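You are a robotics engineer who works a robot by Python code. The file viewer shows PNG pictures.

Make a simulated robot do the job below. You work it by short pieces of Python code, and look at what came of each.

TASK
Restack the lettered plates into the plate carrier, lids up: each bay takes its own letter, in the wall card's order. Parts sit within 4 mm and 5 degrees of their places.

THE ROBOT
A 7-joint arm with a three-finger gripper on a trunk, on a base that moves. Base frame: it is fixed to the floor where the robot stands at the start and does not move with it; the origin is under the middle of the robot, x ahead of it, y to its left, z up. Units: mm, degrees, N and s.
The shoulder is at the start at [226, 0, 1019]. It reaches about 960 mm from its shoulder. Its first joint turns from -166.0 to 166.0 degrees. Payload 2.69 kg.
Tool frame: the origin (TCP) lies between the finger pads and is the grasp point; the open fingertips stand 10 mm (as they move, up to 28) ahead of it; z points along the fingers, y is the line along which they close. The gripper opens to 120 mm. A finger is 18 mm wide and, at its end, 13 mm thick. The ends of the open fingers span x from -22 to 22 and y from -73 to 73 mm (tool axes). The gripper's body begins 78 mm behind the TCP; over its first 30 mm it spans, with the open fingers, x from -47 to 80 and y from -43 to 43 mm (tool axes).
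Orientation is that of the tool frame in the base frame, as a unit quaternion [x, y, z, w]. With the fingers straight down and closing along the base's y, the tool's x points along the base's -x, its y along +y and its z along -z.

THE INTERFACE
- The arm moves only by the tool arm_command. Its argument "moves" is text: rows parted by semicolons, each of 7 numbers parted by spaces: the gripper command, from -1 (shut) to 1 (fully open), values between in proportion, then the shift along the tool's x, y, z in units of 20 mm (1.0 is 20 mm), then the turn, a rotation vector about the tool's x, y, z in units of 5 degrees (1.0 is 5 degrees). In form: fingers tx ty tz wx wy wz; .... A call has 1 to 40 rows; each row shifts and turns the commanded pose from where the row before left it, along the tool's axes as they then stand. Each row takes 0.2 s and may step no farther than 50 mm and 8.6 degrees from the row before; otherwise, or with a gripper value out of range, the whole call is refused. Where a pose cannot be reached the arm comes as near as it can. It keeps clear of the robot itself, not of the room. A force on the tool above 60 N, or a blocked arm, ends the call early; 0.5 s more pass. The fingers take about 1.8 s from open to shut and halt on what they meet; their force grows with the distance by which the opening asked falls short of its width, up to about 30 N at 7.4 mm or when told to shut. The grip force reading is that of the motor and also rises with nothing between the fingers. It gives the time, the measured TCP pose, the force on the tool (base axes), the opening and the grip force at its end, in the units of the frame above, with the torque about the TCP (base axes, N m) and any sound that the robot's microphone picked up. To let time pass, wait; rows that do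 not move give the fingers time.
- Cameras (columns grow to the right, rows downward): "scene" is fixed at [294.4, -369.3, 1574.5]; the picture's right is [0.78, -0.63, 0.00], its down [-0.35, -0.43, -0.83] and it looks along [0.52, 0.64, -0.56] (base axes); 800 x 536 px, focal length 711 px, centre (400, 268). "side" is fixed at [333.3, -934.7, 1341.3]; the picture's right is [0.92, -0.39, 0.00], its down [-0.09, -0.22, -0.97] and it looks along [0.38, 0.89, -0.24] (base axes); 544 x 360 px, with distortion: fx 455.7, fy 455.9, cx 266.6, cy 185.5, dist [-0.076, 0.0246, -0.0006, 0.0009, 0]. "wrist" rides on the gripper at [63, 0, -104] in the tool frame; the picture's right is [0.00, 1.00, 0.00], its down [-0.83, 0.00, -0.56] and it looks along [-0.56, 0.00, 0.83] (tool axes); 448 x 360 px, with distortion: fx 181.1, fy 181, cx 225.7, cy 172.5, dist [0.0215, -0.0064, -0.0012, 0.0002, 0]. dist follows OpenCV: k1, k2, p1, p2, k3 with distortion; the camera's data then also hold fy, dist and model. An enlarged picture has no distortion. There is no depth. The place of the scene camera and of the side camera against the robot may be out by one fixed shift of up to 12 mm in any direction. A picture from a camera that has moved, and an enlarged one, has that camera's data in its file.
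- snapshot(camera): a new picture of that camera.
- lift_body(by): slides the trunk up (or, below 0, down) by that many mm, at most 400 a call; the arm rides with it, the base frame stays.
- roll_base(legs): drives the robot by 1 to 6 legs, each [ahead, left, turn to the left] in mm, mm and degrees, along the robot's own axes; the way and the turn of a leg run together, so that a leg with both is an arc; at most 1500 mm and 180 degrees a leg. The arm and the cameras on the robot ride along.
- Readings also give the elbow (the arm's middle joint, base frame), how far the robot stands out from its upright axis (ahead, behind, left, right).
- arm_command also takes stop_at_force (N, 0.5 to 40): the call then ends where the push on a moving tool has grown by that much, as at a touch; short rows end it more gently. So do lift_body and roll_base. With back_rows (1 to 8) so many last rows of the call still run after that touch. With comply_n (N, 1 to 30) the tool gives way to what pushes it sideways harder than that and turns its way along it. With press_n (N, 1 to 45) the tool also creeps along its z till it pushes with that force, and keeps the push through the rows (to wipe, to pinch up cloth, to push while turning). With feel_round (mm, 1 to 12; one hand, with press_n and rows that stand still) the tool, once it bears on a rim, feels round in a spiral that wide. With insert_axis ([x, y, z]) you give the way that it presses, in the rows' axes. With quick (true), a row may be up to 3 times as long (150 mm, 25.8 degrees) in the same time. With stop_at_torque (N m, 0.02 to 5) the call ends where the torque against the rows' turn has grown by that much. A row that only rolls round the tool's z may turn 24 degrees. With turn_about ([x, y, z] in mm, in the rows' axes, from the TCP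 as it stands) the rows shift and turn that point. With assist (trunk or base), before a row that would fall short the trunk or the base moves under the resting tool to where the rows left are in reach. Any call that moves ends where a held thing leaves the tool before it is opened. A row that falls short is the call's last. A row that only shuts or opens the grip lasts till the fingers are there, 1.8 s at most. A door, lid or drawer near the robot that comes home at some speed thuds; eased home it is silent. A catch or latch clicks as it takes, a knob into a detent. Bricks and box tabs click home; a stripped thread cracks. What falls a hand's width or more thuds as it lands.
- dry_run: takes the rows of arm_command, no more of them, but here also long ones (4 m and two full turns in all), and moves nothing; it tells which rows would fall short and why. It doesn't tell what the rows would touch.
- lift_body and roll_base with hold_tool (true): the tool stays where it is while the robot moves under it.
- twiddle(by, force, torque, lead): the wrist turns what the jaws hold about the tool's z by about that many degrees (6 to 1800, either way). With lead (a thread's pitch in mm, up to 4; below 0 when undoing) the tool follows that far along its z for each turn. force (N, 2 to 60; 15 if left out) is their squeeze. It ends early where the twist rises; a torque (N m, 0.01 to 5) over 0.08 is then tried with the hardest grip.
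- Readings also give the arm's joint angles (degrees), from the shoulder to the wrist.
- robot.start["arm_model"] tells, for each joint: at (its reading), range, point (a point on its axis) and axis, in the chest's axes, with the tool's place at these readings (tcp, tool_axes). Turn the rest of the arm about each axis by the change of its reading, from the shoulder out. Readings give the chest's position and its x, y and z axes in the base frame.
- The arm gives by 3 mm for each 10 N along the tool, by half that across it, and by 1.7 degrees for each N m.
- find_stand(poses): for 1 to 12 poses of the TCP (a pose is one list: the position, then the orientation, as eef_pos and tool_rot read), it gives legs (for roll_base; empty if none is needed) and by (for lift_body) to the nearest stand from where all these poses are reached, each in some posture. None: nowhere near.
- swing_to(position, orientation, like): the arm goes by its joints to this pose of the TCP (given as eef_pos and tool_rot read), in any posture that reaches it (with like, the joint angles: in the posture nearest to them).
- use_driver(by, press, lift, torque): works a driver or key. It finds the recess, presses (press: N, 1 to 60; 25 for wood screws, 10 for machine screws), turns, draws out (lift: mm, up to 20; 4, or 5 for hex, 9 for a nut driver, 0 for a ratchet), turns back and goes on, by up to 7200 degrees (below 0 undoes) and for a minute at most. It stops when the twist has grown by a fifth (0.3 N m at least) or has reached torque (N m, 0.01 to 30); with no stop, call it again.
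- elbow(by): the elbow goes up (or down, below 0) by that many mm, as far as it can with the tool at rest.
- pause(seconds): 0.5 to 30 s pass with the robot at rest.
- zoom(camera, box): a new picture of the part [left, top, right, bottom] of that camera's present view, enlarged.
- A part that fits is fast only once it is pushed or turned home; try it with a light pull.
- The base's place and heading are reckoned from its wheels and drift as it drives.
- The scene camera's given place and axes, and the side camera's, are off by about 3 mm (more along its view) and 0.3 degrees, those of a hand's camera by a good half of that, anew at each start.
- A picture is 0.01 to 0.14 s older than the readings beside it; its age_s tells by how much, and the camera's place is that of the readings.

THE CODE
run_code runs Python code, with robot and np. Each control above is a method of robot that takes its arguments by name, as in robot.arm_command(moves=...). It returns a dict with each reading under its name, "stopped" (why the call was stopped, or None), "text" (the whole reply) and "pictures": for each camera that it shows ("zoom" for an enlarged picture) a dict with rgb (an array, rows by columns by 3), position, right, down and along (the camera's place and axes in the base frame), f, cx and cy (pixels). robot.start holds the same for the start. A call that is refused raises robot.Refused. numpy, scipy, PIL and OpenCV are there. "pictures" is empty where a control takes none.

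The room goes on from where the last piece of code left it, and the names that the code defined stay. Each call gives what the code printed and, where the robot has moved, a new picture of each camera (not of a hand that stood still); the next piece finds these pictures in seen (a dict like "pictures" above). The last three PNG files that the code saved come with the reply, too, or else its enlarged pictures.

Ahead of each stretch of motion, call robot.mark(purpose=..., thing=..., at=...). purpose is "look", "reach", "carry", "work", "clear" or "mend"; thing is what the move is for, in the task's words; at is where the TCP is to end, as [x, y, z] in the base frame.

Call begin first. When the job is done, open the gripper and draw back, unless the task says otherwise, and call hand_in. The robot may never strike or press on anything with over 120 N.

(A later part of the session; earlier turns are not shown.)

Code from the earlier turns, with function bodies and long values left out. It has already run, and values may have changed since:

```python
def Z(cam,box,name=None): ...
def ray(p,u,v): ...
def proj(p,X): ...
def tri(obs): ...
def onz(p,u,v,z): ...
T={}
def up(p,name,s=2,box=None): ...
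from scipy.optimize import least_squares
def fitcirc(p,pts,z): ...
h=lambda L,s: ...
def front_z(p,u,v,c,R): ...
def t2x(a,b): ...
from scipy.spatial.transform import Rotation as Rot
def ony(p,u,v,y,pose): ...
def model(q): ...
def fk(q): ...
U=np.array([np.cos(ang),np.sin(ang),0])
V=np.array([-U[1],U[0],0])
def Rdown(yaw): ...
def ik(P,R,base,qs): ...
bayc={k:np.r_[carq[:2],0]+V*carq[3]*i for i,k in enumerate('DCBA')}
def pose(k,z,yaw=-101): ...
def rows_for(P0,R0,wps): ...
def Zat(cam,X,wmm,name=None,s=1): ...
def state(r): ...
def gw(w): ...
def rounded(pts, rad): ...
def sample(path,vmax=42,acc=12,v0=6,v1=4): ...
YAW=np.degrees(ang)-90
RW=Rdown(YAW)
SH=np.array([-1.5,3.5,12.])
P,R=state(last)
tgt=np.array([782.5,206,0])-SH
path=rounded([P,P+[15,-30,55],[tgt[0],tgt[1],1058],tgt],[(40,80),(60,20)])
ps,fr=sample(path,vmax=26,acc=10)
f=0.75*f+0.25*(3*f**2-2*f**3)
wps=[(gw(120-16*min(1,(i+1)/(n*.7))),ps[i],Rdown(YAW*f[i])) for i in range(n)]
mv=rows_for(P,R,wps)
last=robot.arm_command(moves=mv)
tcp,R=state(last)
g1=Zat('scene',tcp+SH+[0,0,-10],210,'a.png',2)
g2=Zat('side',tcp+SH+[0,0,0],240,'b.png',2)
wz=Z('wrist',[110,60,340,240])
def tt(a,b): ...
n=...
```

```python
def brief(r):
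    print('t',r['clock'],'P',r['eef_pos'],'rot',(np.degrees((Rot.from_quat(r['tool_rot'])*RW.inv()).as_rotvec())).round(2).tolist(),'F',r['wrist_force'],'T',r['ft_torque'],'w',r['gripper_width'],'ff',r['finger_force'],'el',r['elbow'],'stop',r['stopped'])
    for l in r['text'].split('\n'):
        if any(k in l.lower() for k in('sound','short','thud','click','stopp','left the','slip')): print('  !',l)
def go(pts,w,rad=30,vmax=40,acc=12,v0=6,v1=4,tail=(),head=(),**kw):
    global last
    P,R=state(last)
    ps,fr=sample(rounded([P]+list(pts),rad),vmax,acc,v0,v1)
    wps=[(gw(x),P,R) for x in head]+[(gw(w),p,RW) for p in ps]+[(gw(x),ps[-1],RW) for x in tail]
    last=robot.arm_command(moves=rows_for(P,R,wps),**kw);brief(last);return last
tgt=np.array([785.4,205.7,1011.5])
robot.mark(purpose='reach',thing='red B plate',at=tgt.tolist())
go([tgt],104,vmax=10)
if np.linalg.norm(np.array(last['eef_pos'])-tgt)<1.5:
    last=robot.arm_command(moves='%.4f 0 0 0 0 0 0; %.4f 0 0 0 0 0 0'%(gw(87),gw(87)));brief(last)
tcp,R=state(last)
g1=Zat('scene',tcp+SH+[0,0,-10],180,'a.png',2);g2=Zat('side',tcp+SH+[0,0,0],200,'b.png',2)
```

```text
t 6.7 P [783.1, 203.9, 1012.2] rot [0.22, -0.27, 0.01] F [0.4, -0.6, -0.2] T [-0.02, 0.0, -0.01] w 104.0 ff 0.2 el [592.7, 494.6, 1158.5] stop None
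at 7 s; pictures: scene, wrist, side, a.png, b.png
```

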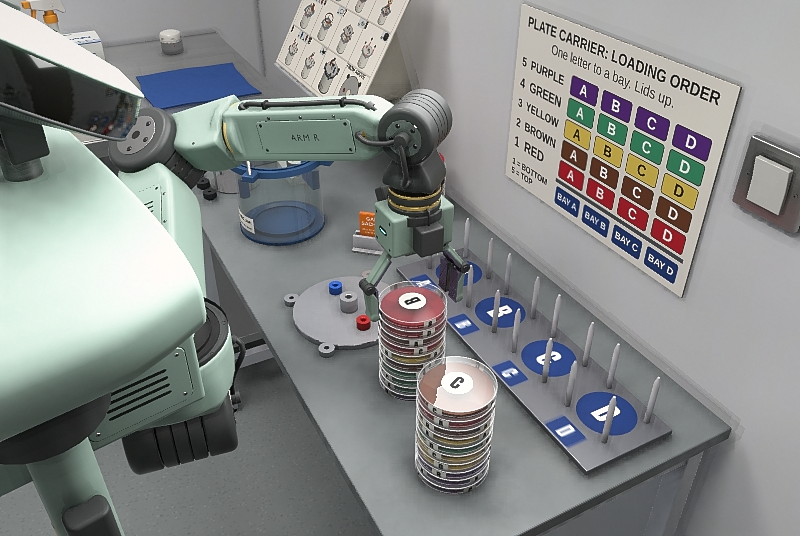

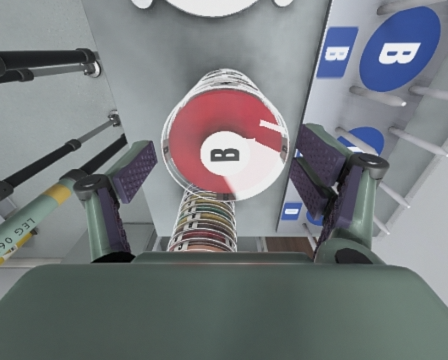

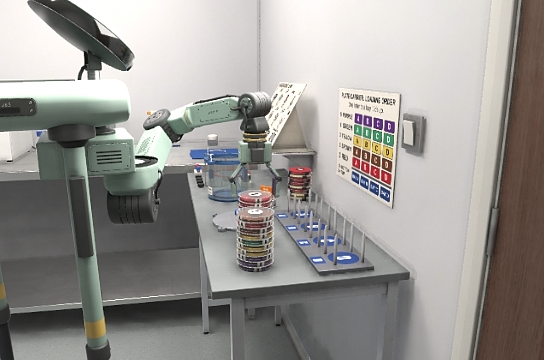

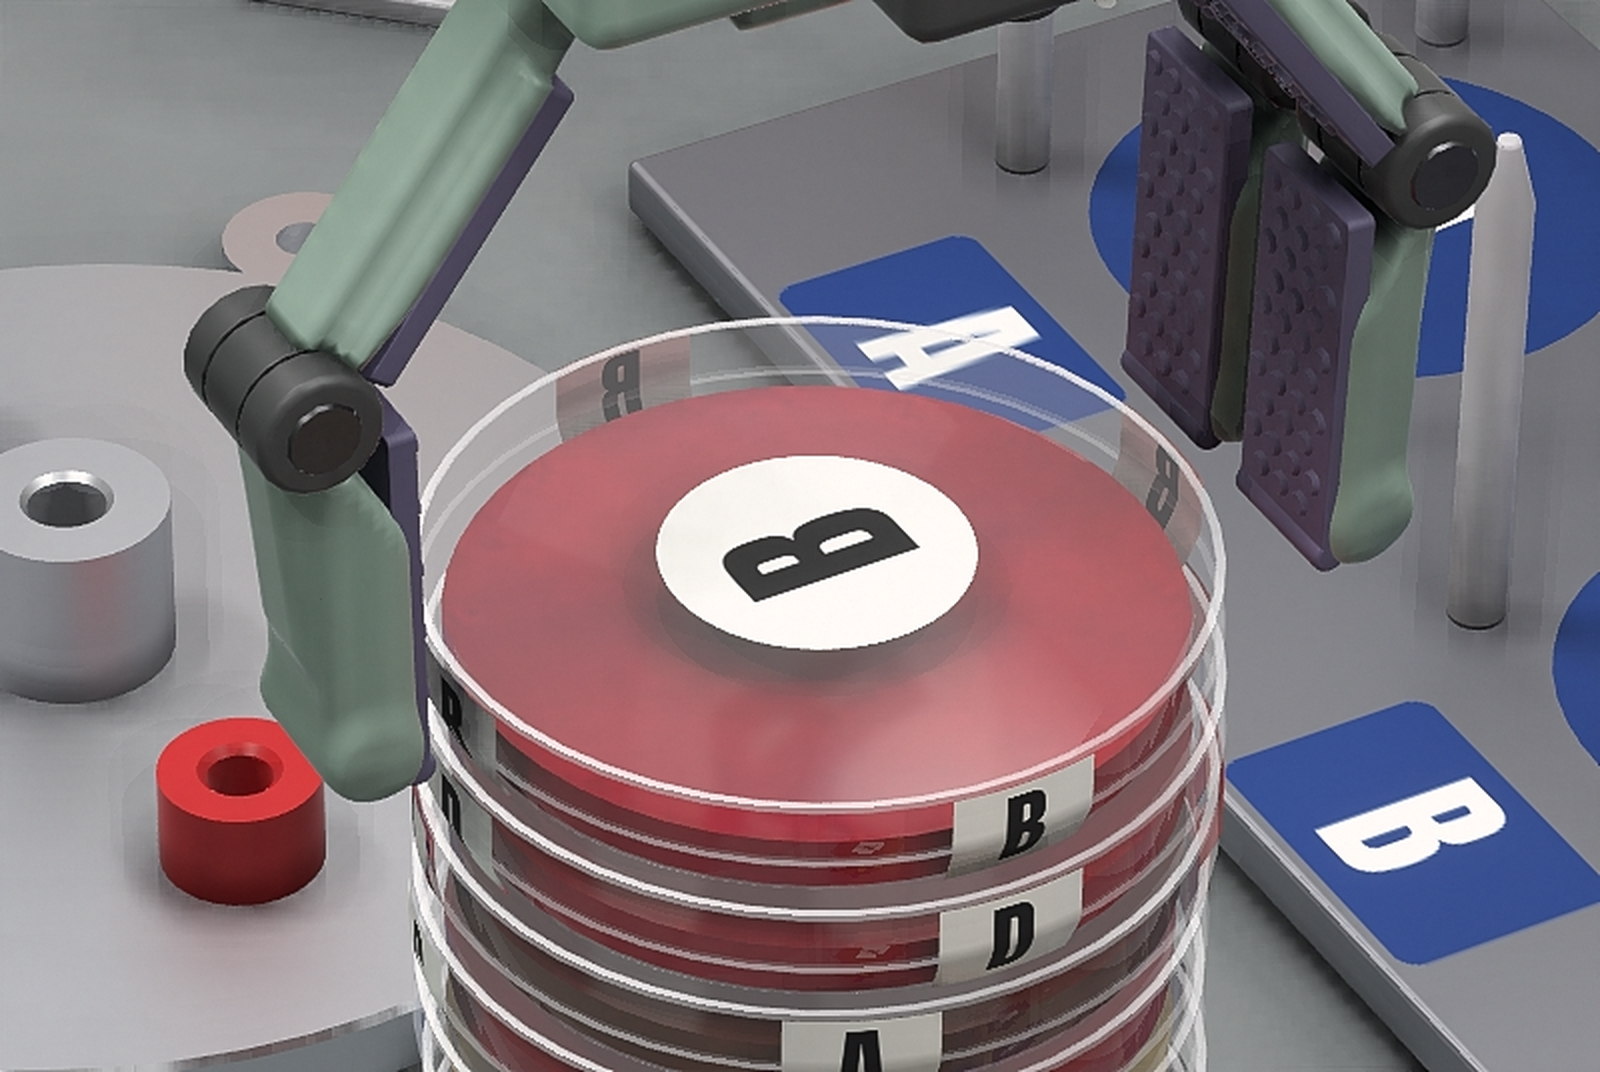

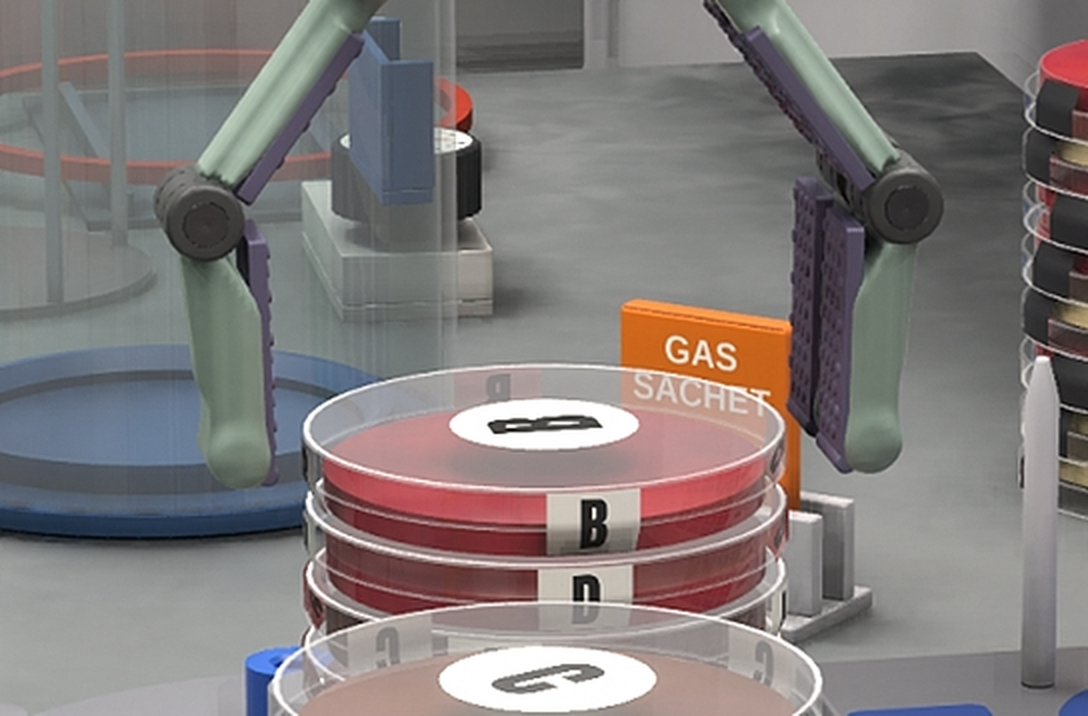

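```python
for n,a,b in[('knL',(324,439),(205,221)),('knR',(1447,175),(908,209)),('padR(-22,52)',(1329,571),(846,472)),('padR(22,52)',(1122,365),(789,413)),('padL(-9,-52)',(427,782),(273,486)),('label',(817,552),(544,424))]:
    print(n,*tt(a,b))
print(last['text'])
```

```text
knL [ 715.1  206.9 1057.8] [ -9.7 -67.1 -45.9] [0.3, 0.3]
knR [ 841.2  169.2 1057. ] [-22.8  63.9 -44.6] [0.7, 0.7]
padR(-22,52) [ 830.1  172.7 1006. ] [-21.8  52.1   6.3] [0.4, 0.4]
padR(22,52) [ 838.2  217.4 1005.9] [23.7 51.5  6.6] [0.8, 0.8]
padL(-9,-52) [ 727.7  207.1 1005.6] [ -7.5 -55.    6.4] [0.5, 0.5]
label [ 781.8  205.4 1012.4] [ 1.2 -1.5 -0.2] [0.5, 0.5]
clock: 6.7
eef_pos: [783.1, 203.9, 1012.2]
tool_rot: [0.771, 0.636, 0.003, 0.0]
wrist_force: [0.4, -0.6, -0.2]
ft_torque: [-0.02, 0.0, -0.01]
gripper_width: 104.0
finger_force: 0.2
joint angles: [-71.0, 110.7, 60.7, 123.8, -123.7, -100.8, 39.6]
elbow: [592.7, 494.6, 1158.5]
joints allow a turn about the tool's z of: [140.0, -30.0]
trunk travel left (down, up): [-596.0, 18.0]
robot x, y, heading: [231.7, 195.2, 0.1]
stands out: [632.0, 306.0, 372.0, 306.0]
chest position: [354.5, 194.6, 1016.8]
chest axes: [[1.0, 0.0005, 0.0], [-0.0005, 1.0, -0.0001], [0.0, 0.0001, 1.0]]
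at 7 s; pictures: none, as the robot has not moved
```

```python
CMD=np.array([783.7,203.8,1011.7])   # my own track of the commanded pose
def send(wps,**kw):
    global last,CMD
    mv=rows_for(CMD,RW,[(gw(w),p,RW) for w,p in wps])
    last=robot.arm_command(moves=mv,**kw);CMD=np.array(wps[-1][1],float)
    brief(last);print('   read-cmd',np.array(last['eef_pos'])-CMD);return last
GW=88
send([(GW,CMD),(GW,CMD)])
tcp,R=CMD.copy(),RW
g1=Zat('scene',tcp+SH+[0,0,-10],180,'a.png',2);g2=Zat('side',tcp+SH+[0,0,0],200,'b.png',2)
wz=Z('wrist',[140,85,310,220]);up(wz,'c.png',2)
```

```text
t 7.9 P [783.3, 203.7, 1012.3] rot [0.22, -0.27, 0.01] F [0.5, -0.3, -0.1] T [-0.01, 0.0, -0.02] w 91.5 ff 11.8 el [592.7, 494.6, 1158.5] stop None
   read-cmd [-0.4 -0.1  0.6]
at 8 s; pictures: scene, wrist, side, a.png, b.png, c.png
```

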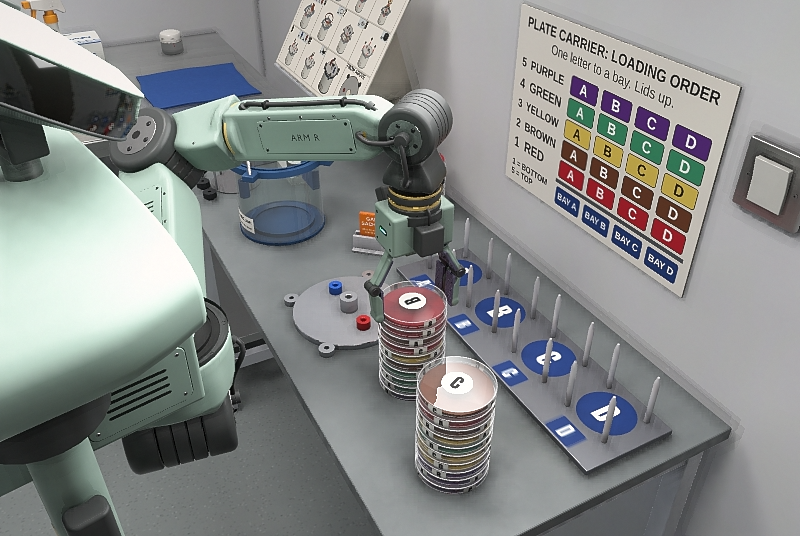

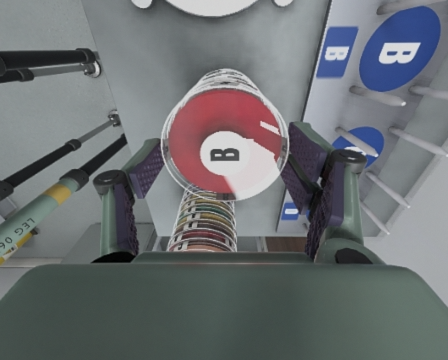

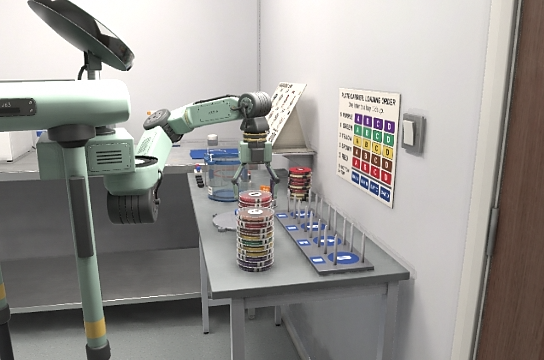

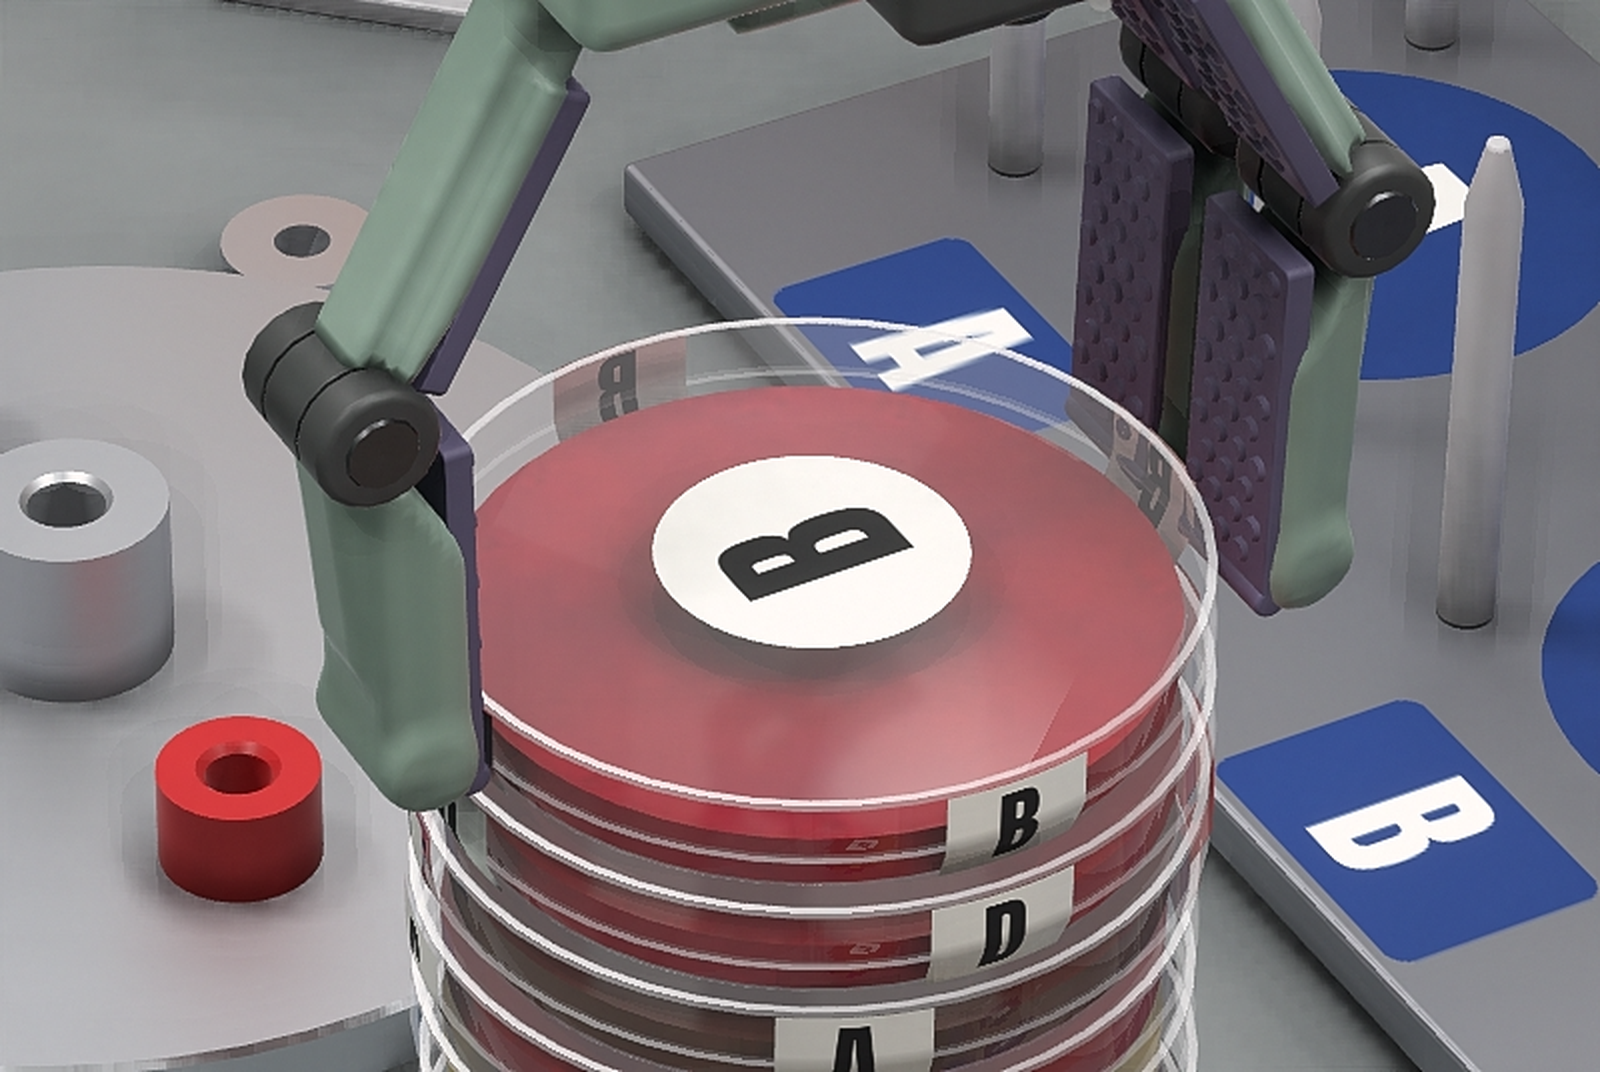

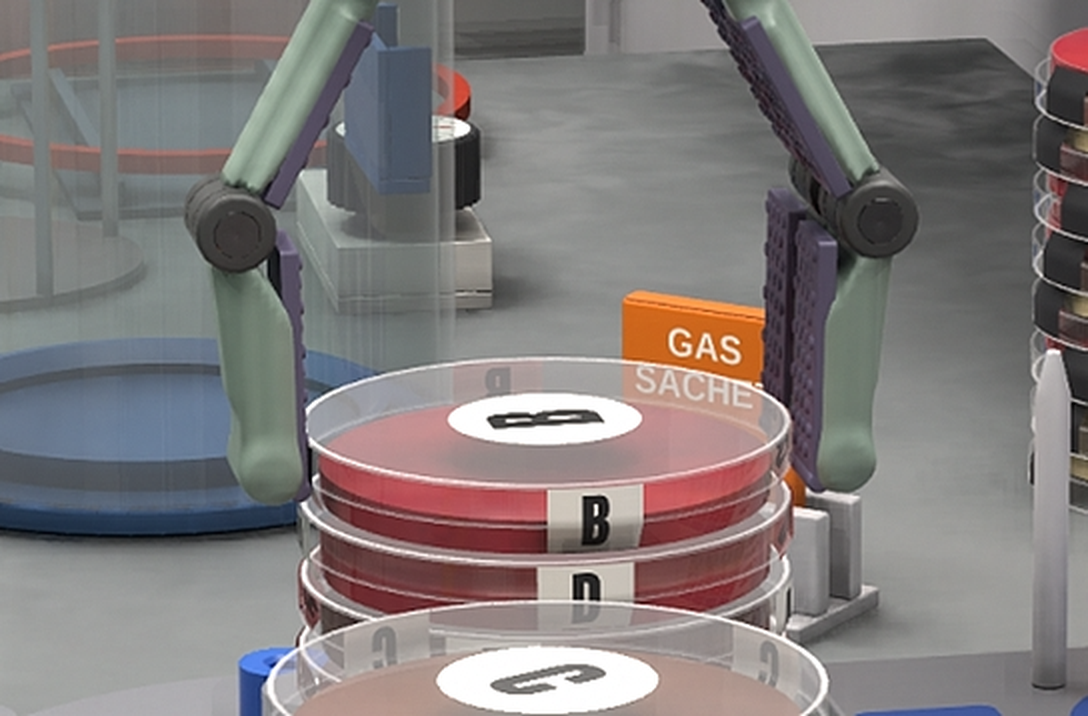

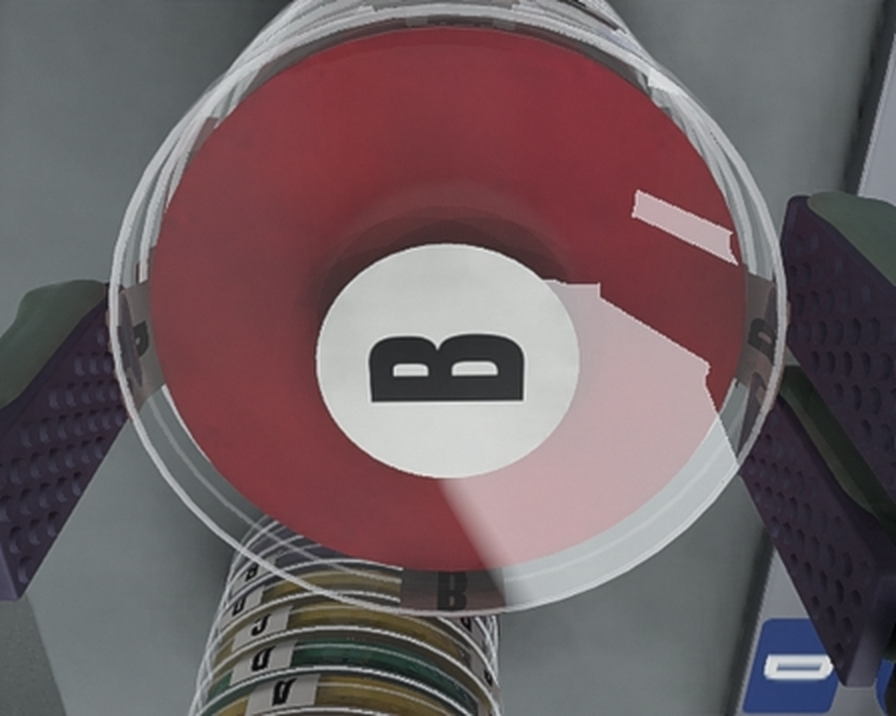

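```python
from scipy.ndimage import map_coordinates, gaussian_filter
RL=18.25
def discfit(p,c,Rr=RL,search=7,chan='min',dbg=None):
    # fit a bright disc of radius Rr lying level at height c[2]
    img=p['rgb'].astype(float)
    g=img.min(2) if chan=='min' else (img[...,2]-img[...,0])
    g=gaussian_filter(g,0.8);c=np.array(c,float)
    def samp(X): uv=proj(p,X.reshape(-1,3));return map_coordinates(g,[uv[:,1],uv[:,0]],order=1,mode='nearest').reshape(X.shape[:-1])
    th=np.linspace(0,2*np.pi,90,endpoint=False);D=np.c_[np.cos(th),np.sin(th),0*th]
    o=np.arange(-search,search+.1,.5);O=np.array([[a,b,0] for a in o for b in o])
    sc=np.clip(samp(c+O[:,None]+D*(Rr-.8))-samp(c+O[:,None]+D*(Rr+.8)),-10,25).mean(1)
    c=c+O[sc.argmax()]
    for wd in (1.8,1.0):
        rs=np.arange(Rr-wd,Rr+wd,.05);S=samp(c+D[:,None]*rs[None,:,None]);dS=-gaussian_filter(np.gradient(S,axis=1),(0,2))
        k=dS.argmax(1);m=dS.max(1);ok=(m>0.12*np.percentile(m,80))&(k>0)&(k<len(rs)-1)
        E=(c+D*rs[k][:,None])[ok,:2]
        r=least_squares(lambda q:np.hypot(*(E-q[:2]).T)-q[2],[*c[:2],Rr],loss='soft_l1',f_scale=.1);c[:2]=r.x[:2]
    return c,r.x[2],float(np.median(np.abs(r.fun))),int((np.abs(r.fun)<.3).sum())
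def lab_fixed(c,side=True,show=None):
    a=Zat('scene',c,130);ca,ra,ea,na=discfit(a,c)
    out='scene %s R%.2f e%.2f n%d'%(ca,ra,ea,na);X=None
    if side:
        b=Zat('side',c,150);cb,rb,eb,nb=discfit(b,ca,search=4)
        X,e=tri([(a,*proj(a,ca)[0]),(b,*proj(b,cb)[0])]);out+=' | side %s R%.2f n%d | tri %s %s'%(cb,rb,nb,X,e)
    print('  ',out);lab_fixed.pic=a;return ca,X,na
WCAM=None
def wrist_tool(p):
    # the wrist picture with its camera given in a level frame tied to the tool: (U,V,up), origin at the TCP
    global WCAM
    if WCAM is None:
        P,R=state(last);f=lambda v:(lambda t:np.array([t[1],t[0],-t[2]]))(R.inv().apply(v))
        WCAM=dict(position=f(p['position']-P),right=f(p['right']),down=f(p['down']),along=f(p['along']))
    return {**p,**WCAM}
def lab_wrist(z=-9.7,c=(0,0),search=7):
    p=wrist_tool(Z('wrist',[165,100,285,200]));cc,r,e,n=discfit(p,[*c,z],search=search)
    print('   wrist (u,v)',cc,'R%.2f e%.2f n%d'%(r,e,n));lab_wrist.pic=p;return cc,r,n
ca,X,_=lab_fixed([782.5,205.6,1012.2]);w0=lab_wrist();print(WCAM)
lab_fixed([722,54,1011.7])
for k in 'BCD':
    c=bayc[k]+[0,0,882.5];a=Zat('scene',c,150);print(k,c,discfit(a,c,Rr=37,search=3,chan='b'))
```

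```text
scene [ 783.   206.1 1012.2] R18.10 e0.05 n90 | side [ 781.4  204.7 1012.2] R18.12 n79 | tri [ 782.2  205.8 1012.2] [0.5, 0.5]
   wrist (u,v) [-0.5  2.2 -9.7] R17.71 e0.01 n89
{'position': array([  0.2,  63.7, 104.8]), 'right': array([ 1.,  0., -0.]), 'down': array([ 0. , -0.8,  0.6]), 'along': array([ 0. , -0.6, -0.8])}
   scene [ 722.7   54.4 1011.7] R18.08 e0.03 n89 | side [ 722.2   53.9 1011.7] R18.16 n74 | tri [ 722.4   54.3 1011.7] [0.1, 0.1]
B [982.8 226.8 882.5] (array([985.4, 227.9, 882.5]), np.float64(36.87040571156899), 0.42203560674192175, 23)
C [959.2 105.2 882.5] (array([957.6, 106.2, 882.5]), np.float64(37.15207145153664), 0.17683779132769928, 18)
D [935.6 -16.4 882.5] (array([936.4, -16.2, 882.5]), np.float64(37.03295686586407), 0.3662172756602722, 25)
at 8 s; pictures: 069_zoom.png, 070_zoom.png, 071_zoom.png
```

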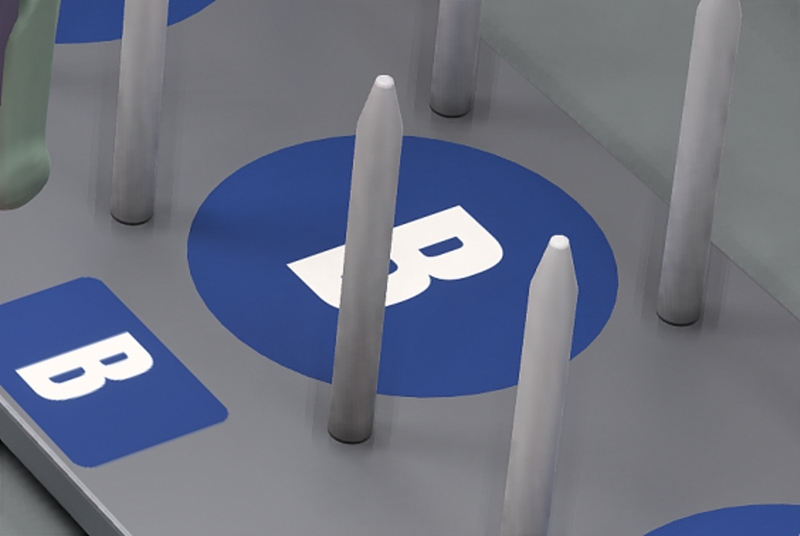

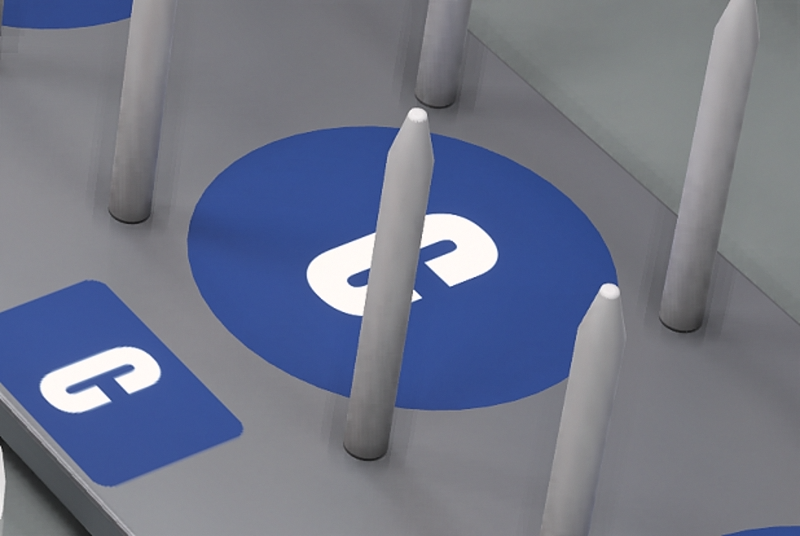

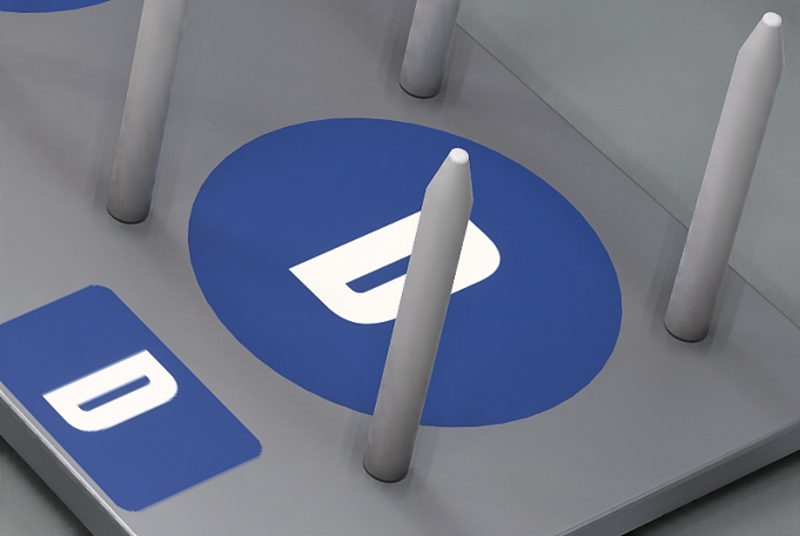

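```python
OFF=np.array([1.5,-2.0,-0.5])  # commanded TCP minus the held label as the fixed cameras see it
def pathto(pts,rad=30,vmax=40,acc=12,v0=6,v1=4):
    return list(sample(rounded([CMD]+list(pts),rad),vmax,acc,v0,v1)[0])
hov=bayc['B']+[0,0,985]+OFF
ps=pathto([CMD+[0,0,28],[*hov[:2],1030],hov],[(16,50),(60,30)])
robot.mark(purpose='carry',thing='red B plate',at=[float(hov[0]),float(hov[1]),896.])
send([(GW,p) for p in ps])
ca,X,_=lab_fixed(hov-OFF);lab_wrist(-12);print('bay',bayc['B'])
g1=Zat('scene',hov-OFF+[0,0,-10],220,'a.png',2);g2=Zat('side',hov-OFF+[0,0,-10],220,'b.png',2)
wz=Z('wrist',[110,20,340,240]);up(wz,'c.png',2)
```

```text
t 10.2 P [984.7, 224.7, 984.4] rot [0.22, -0.27, 0.01] F [0.2, 0.3, -0.5] T [-0.03, -0.01, 0.02] w 91.5 ff 11.2 el [698.9, 432.1, 1139.0] stop None
   read-cmd [ 0.4 -0.1 -0.1]
   scene [983.4 225.4 985. ] R18.12 e0.06 n90 | side [980.5 224.4 985. ] R18.01 n80 | tri [981.1 224.2 985.7] [0.9, 0.9]
   wrist (u,v) [ -0.6   0.9 -12. ] R18.17 e0.05 n48
bay [982.8 226.8   0. ]
at 10 s; pictures: scene, wrist, side, a.png, b.png, c.png
```

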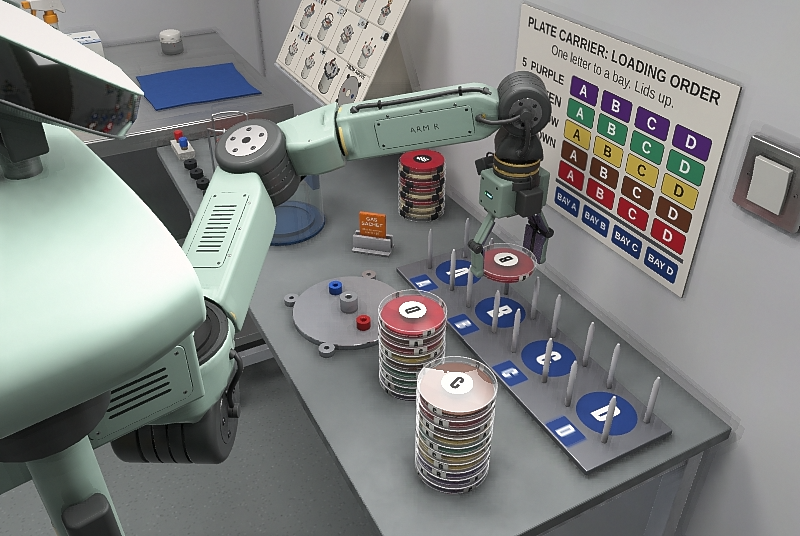

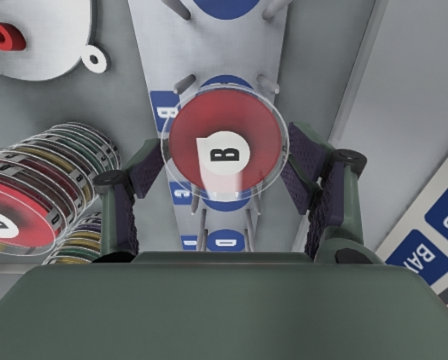

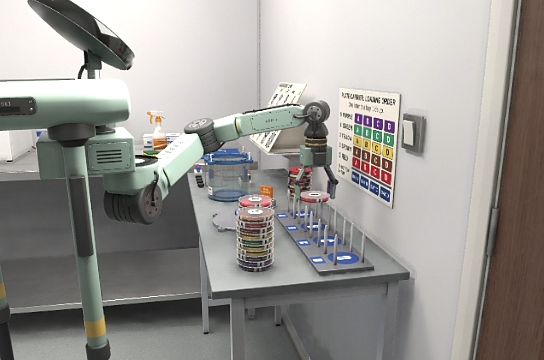

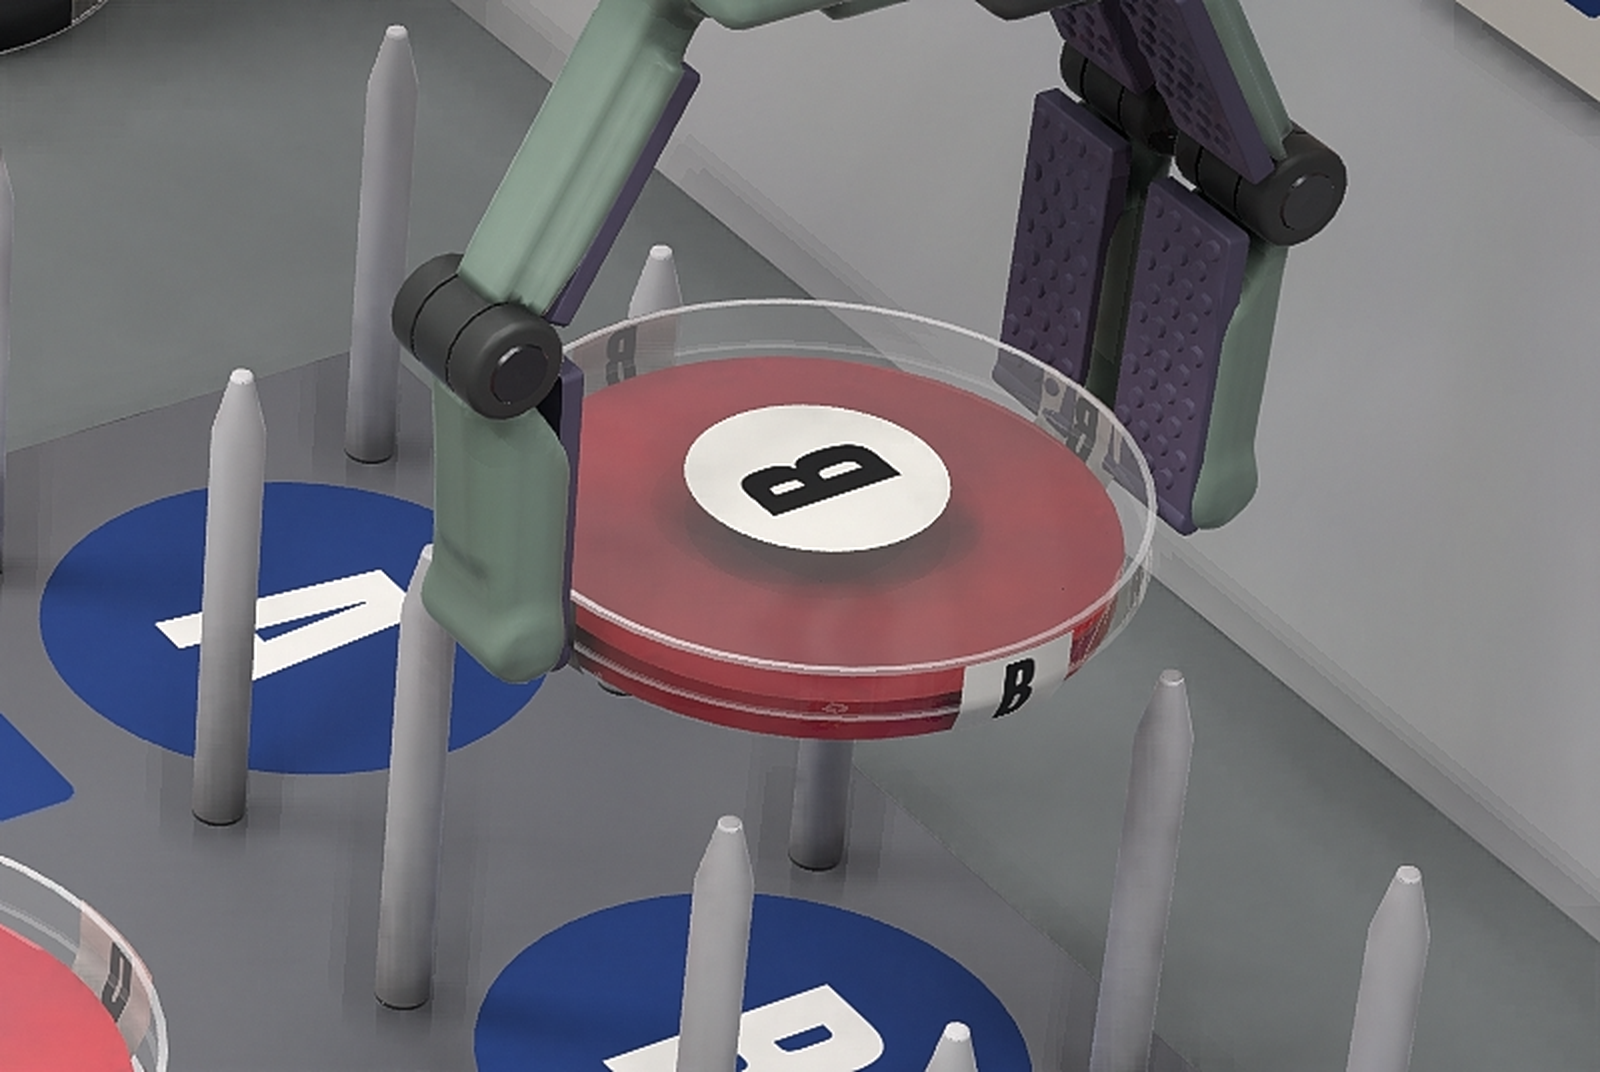

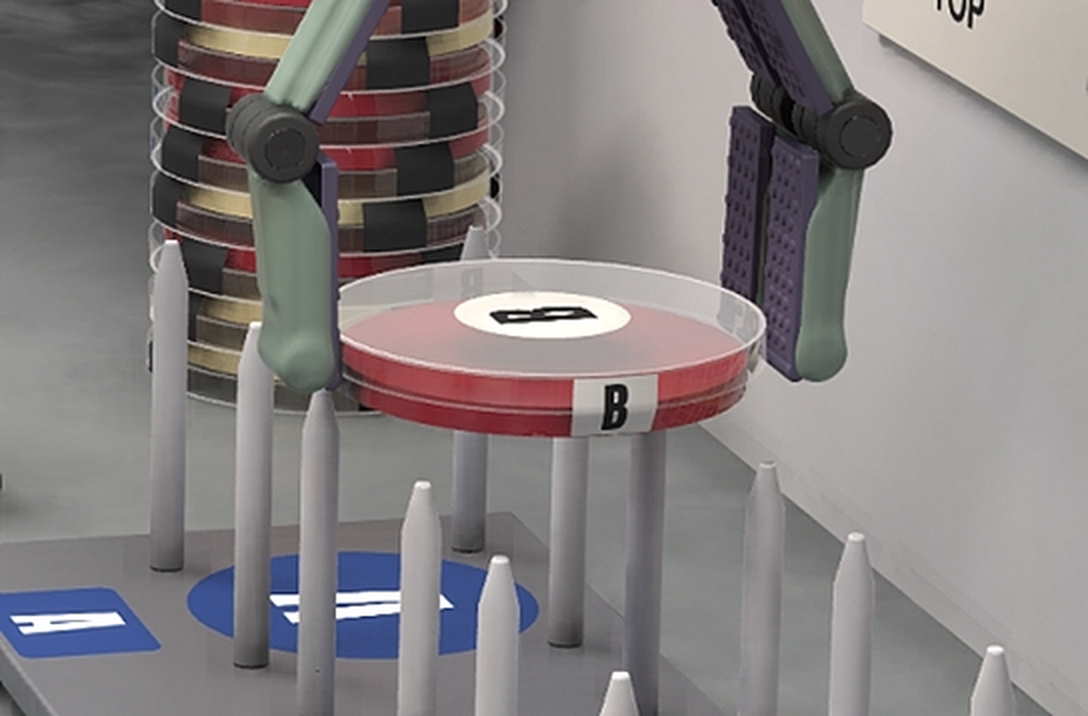

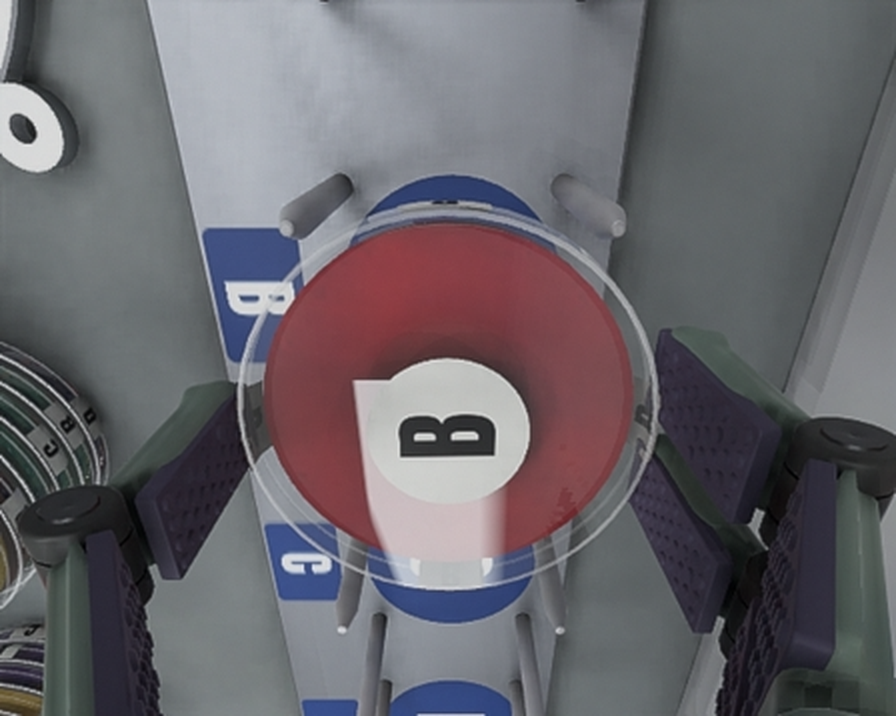

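```python
p=wrist_tool(wz)
pg=h([(287,229),(618,229),(343,630),(560,630)],2)
for z in(-34,-36,-38):
    Q=np.array([onz(p,u,v,z) for u,v in pg]);print(z,Q[:,:2].tolist() and Q[:,:2].round(1).tolist(),Q.mean(0))
for n,a,b in[('Bf2',(730,824),(422,485)),('Bb2',(1171,677),(768,465)),('Cf1',(957,1030),(500,559)),('Cb1',(1409,874),(855,537)),('Af1',(241,376),(171,243))]:
    print(n,tt(a,b)[0])
print({k:T[k] for k in('B_f2','B_b2','C_f1','C_b1','A_f1')})
```

```text
-34 [[-35.4, 39.7], [36.0, 40.0], [-35.2, -83.1], [36.5, -82.6]] [  0.5 -21.5 -34. ]
-36 [[-35.9, 39.3], [36.5, 39.6], [-35.7, -85.2], [37.0, -84.8]] [  0.5 -22.8 -36. ]
-38 [[-36.4, 39.0], [37.0, 39.3], [-36.2, -87.4], [37.5, -86.9]] [  0.5 -24.  -38. ]
Bf2 [940.  197.8 960.9]
Bb2 [1011.9  184.2  960.5]
Cf1 [930.6 147.8 960.7]
Cb1 [1001.4  133.2  960.9]
Af1 [926.4 282.9 993.4]
{'B_f2': array([939.5, 197.7, 961.9]), 'B_b2': array([1010.9,  183.9,  961.8]), 'C_f1': array([930.7, 147.9, 961.3]), 'C_b1': array([1001.7,  134.1,  961.2]), 'A_f1': array([976.9, 390.2, 962.8])}
at 10 s; pictures: none, as the robot has not moved
```

```python
BAY={'B':CMD[:2]+(1.1*U+2.4*V)[:2]}
b=BAY['B']
ps=[np.r_[b,z] for z in (981,976,971,966,961,956,951,946,941,936,931,926,921,916,911,906,902,898.5,896.2,895.4)]
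send([(GW,p) for p in ps],stop_at_force=6)
ca,X,_=lab_fixed(bayc['B']+[0,0,896.2]);lab_wrist(-12)
g1=Zat('scene',bayc['B']+[0,0,900],200,'a.png',2);g2=Zat('side',bayc['B']+[0,0,900],200,'b.png',2)
```

```text
t 14.5 P [986.8, 227.8, 896.4] rot [0.22, -0.27, 0.01] F [-0.6, -0.6, 1.6] T [0.06, 0.03, 0.03] w 91.5 ff 11.6 el [702.1, 446.8, 1094.9] stop None
   read-cmd [1.  0.9 1. ]
   scene [986.6 230.4 896.2] R18.09 e0.04 n77 | side [984.  230.9 896.2] R17.97 n55 | tri [983.5 228.5 897.7] [1.0, 1.0]
   wrist (u,v) [ -0.7   0.8 -12. ] R18.29 e0.08 n52
at 15 s; pictures: scene, wrist, side, a.png, b.png
```

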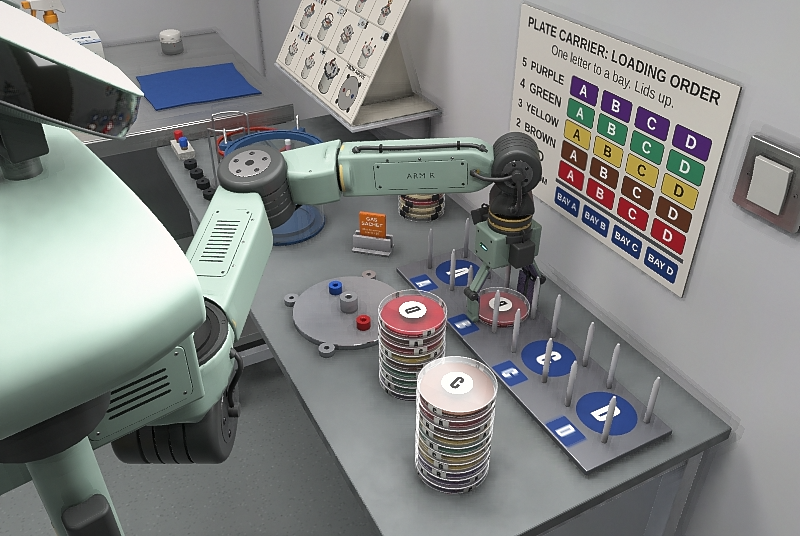

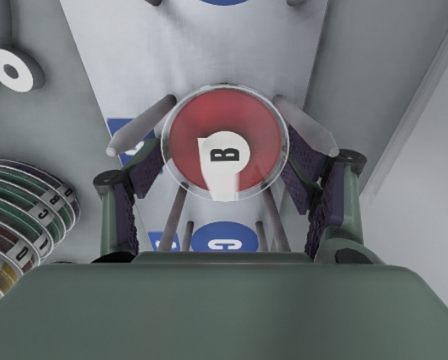

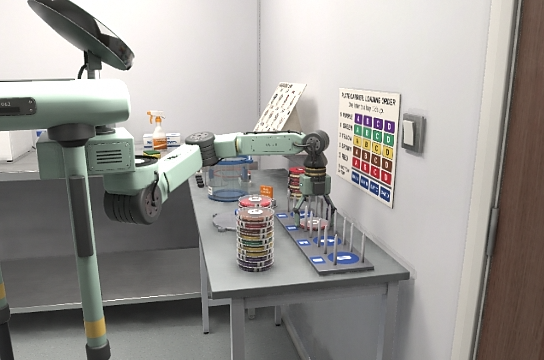

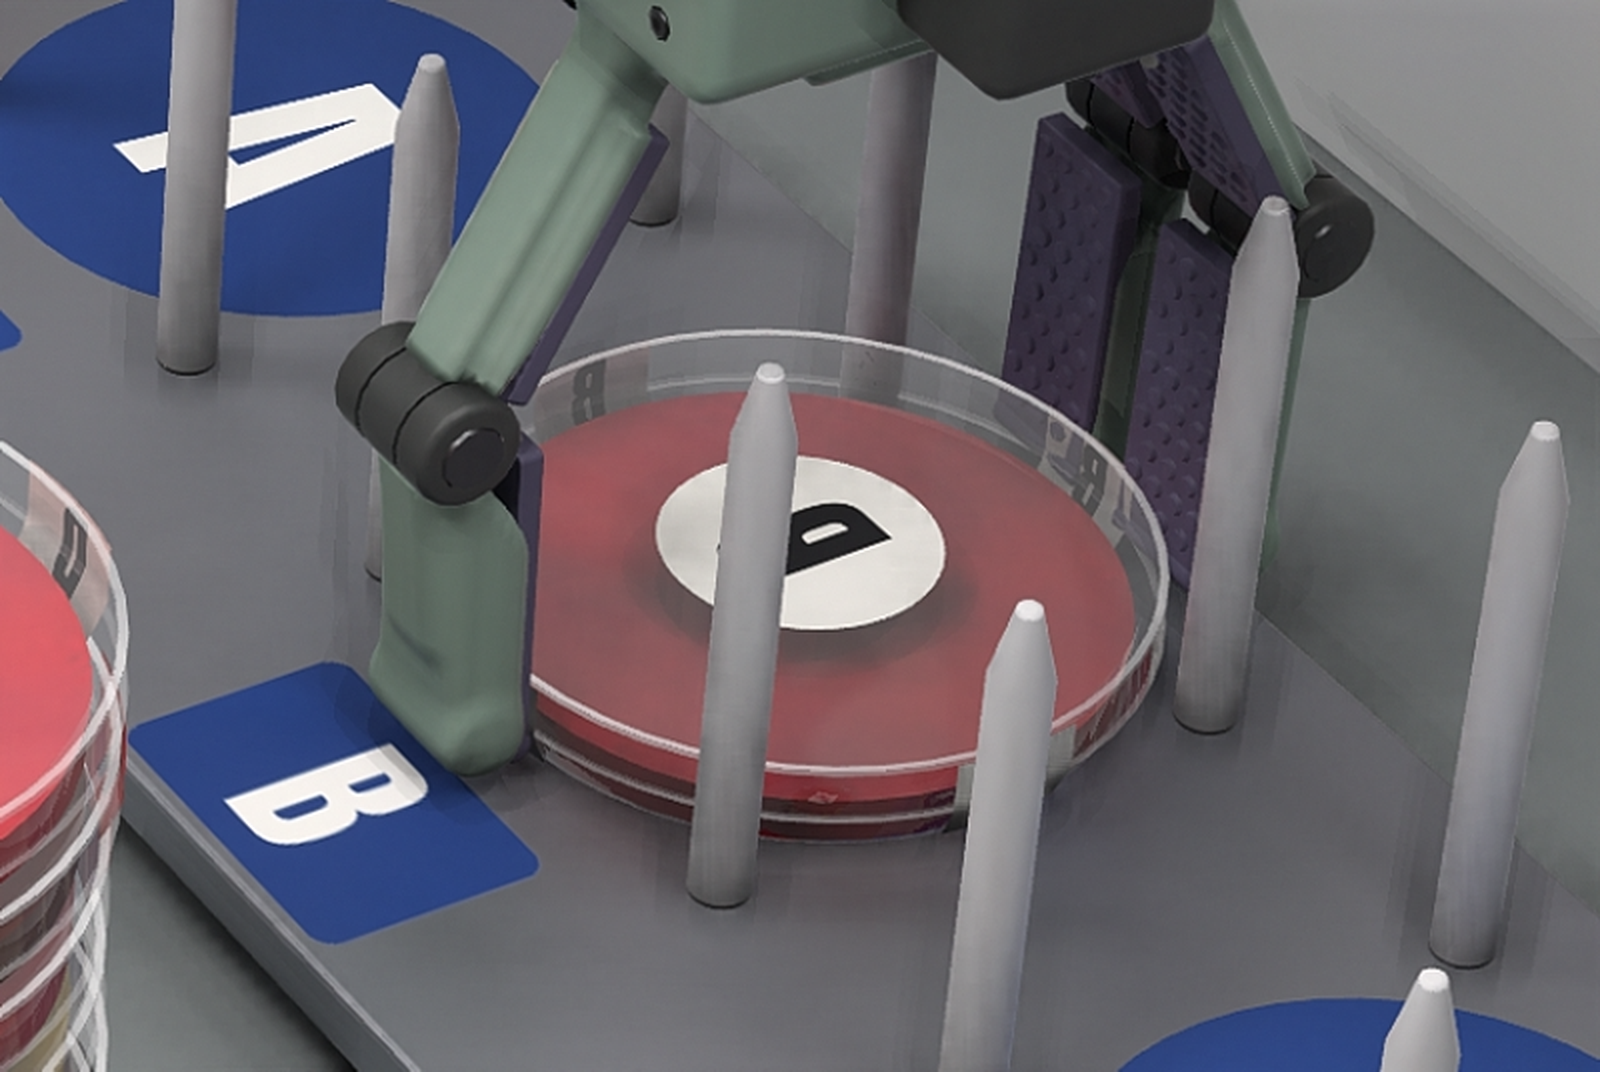

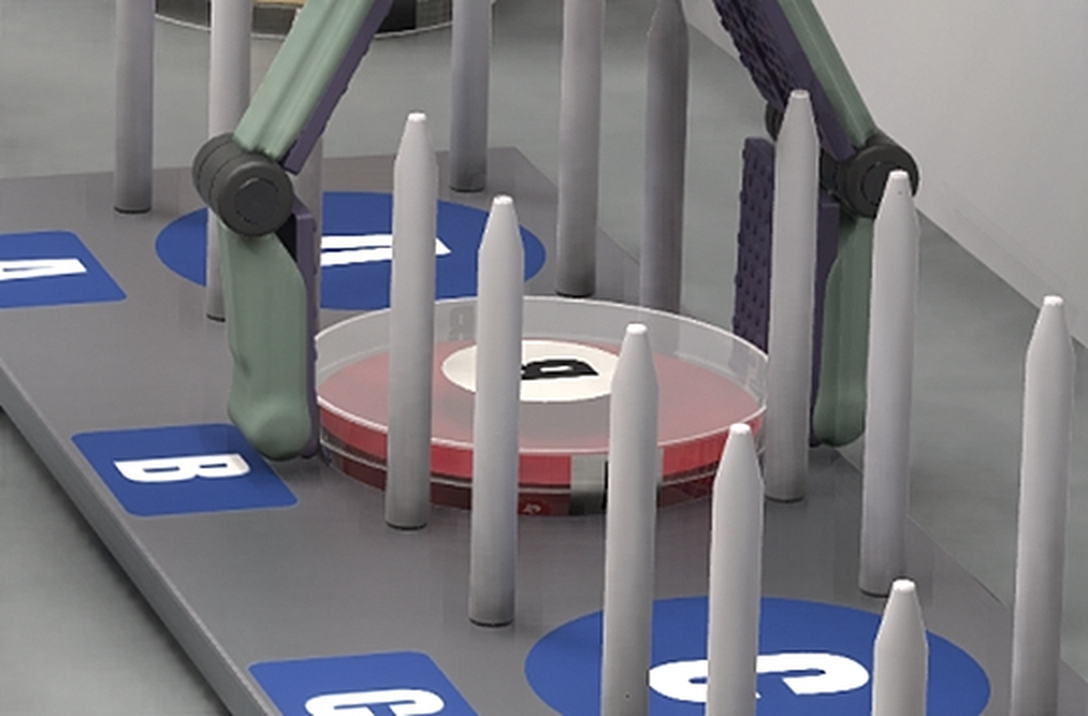

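```python
wz=Z('wrist',[90,50,360,270]);up(wz,'c.png',3)
caD,XD,_=lab_fixed([782,206,998]);up(lab_fixed.pic,'a.png',1)
```

```text
scene [782.8 205.2 998. ] R18.12 e0.03 n90 | side [781.  203.8 998. ] R18.21 n70 | tri [781.9 204.8 998.1] [0.6, 0.6]
at 15 s; pictures: c.png, a.png
```

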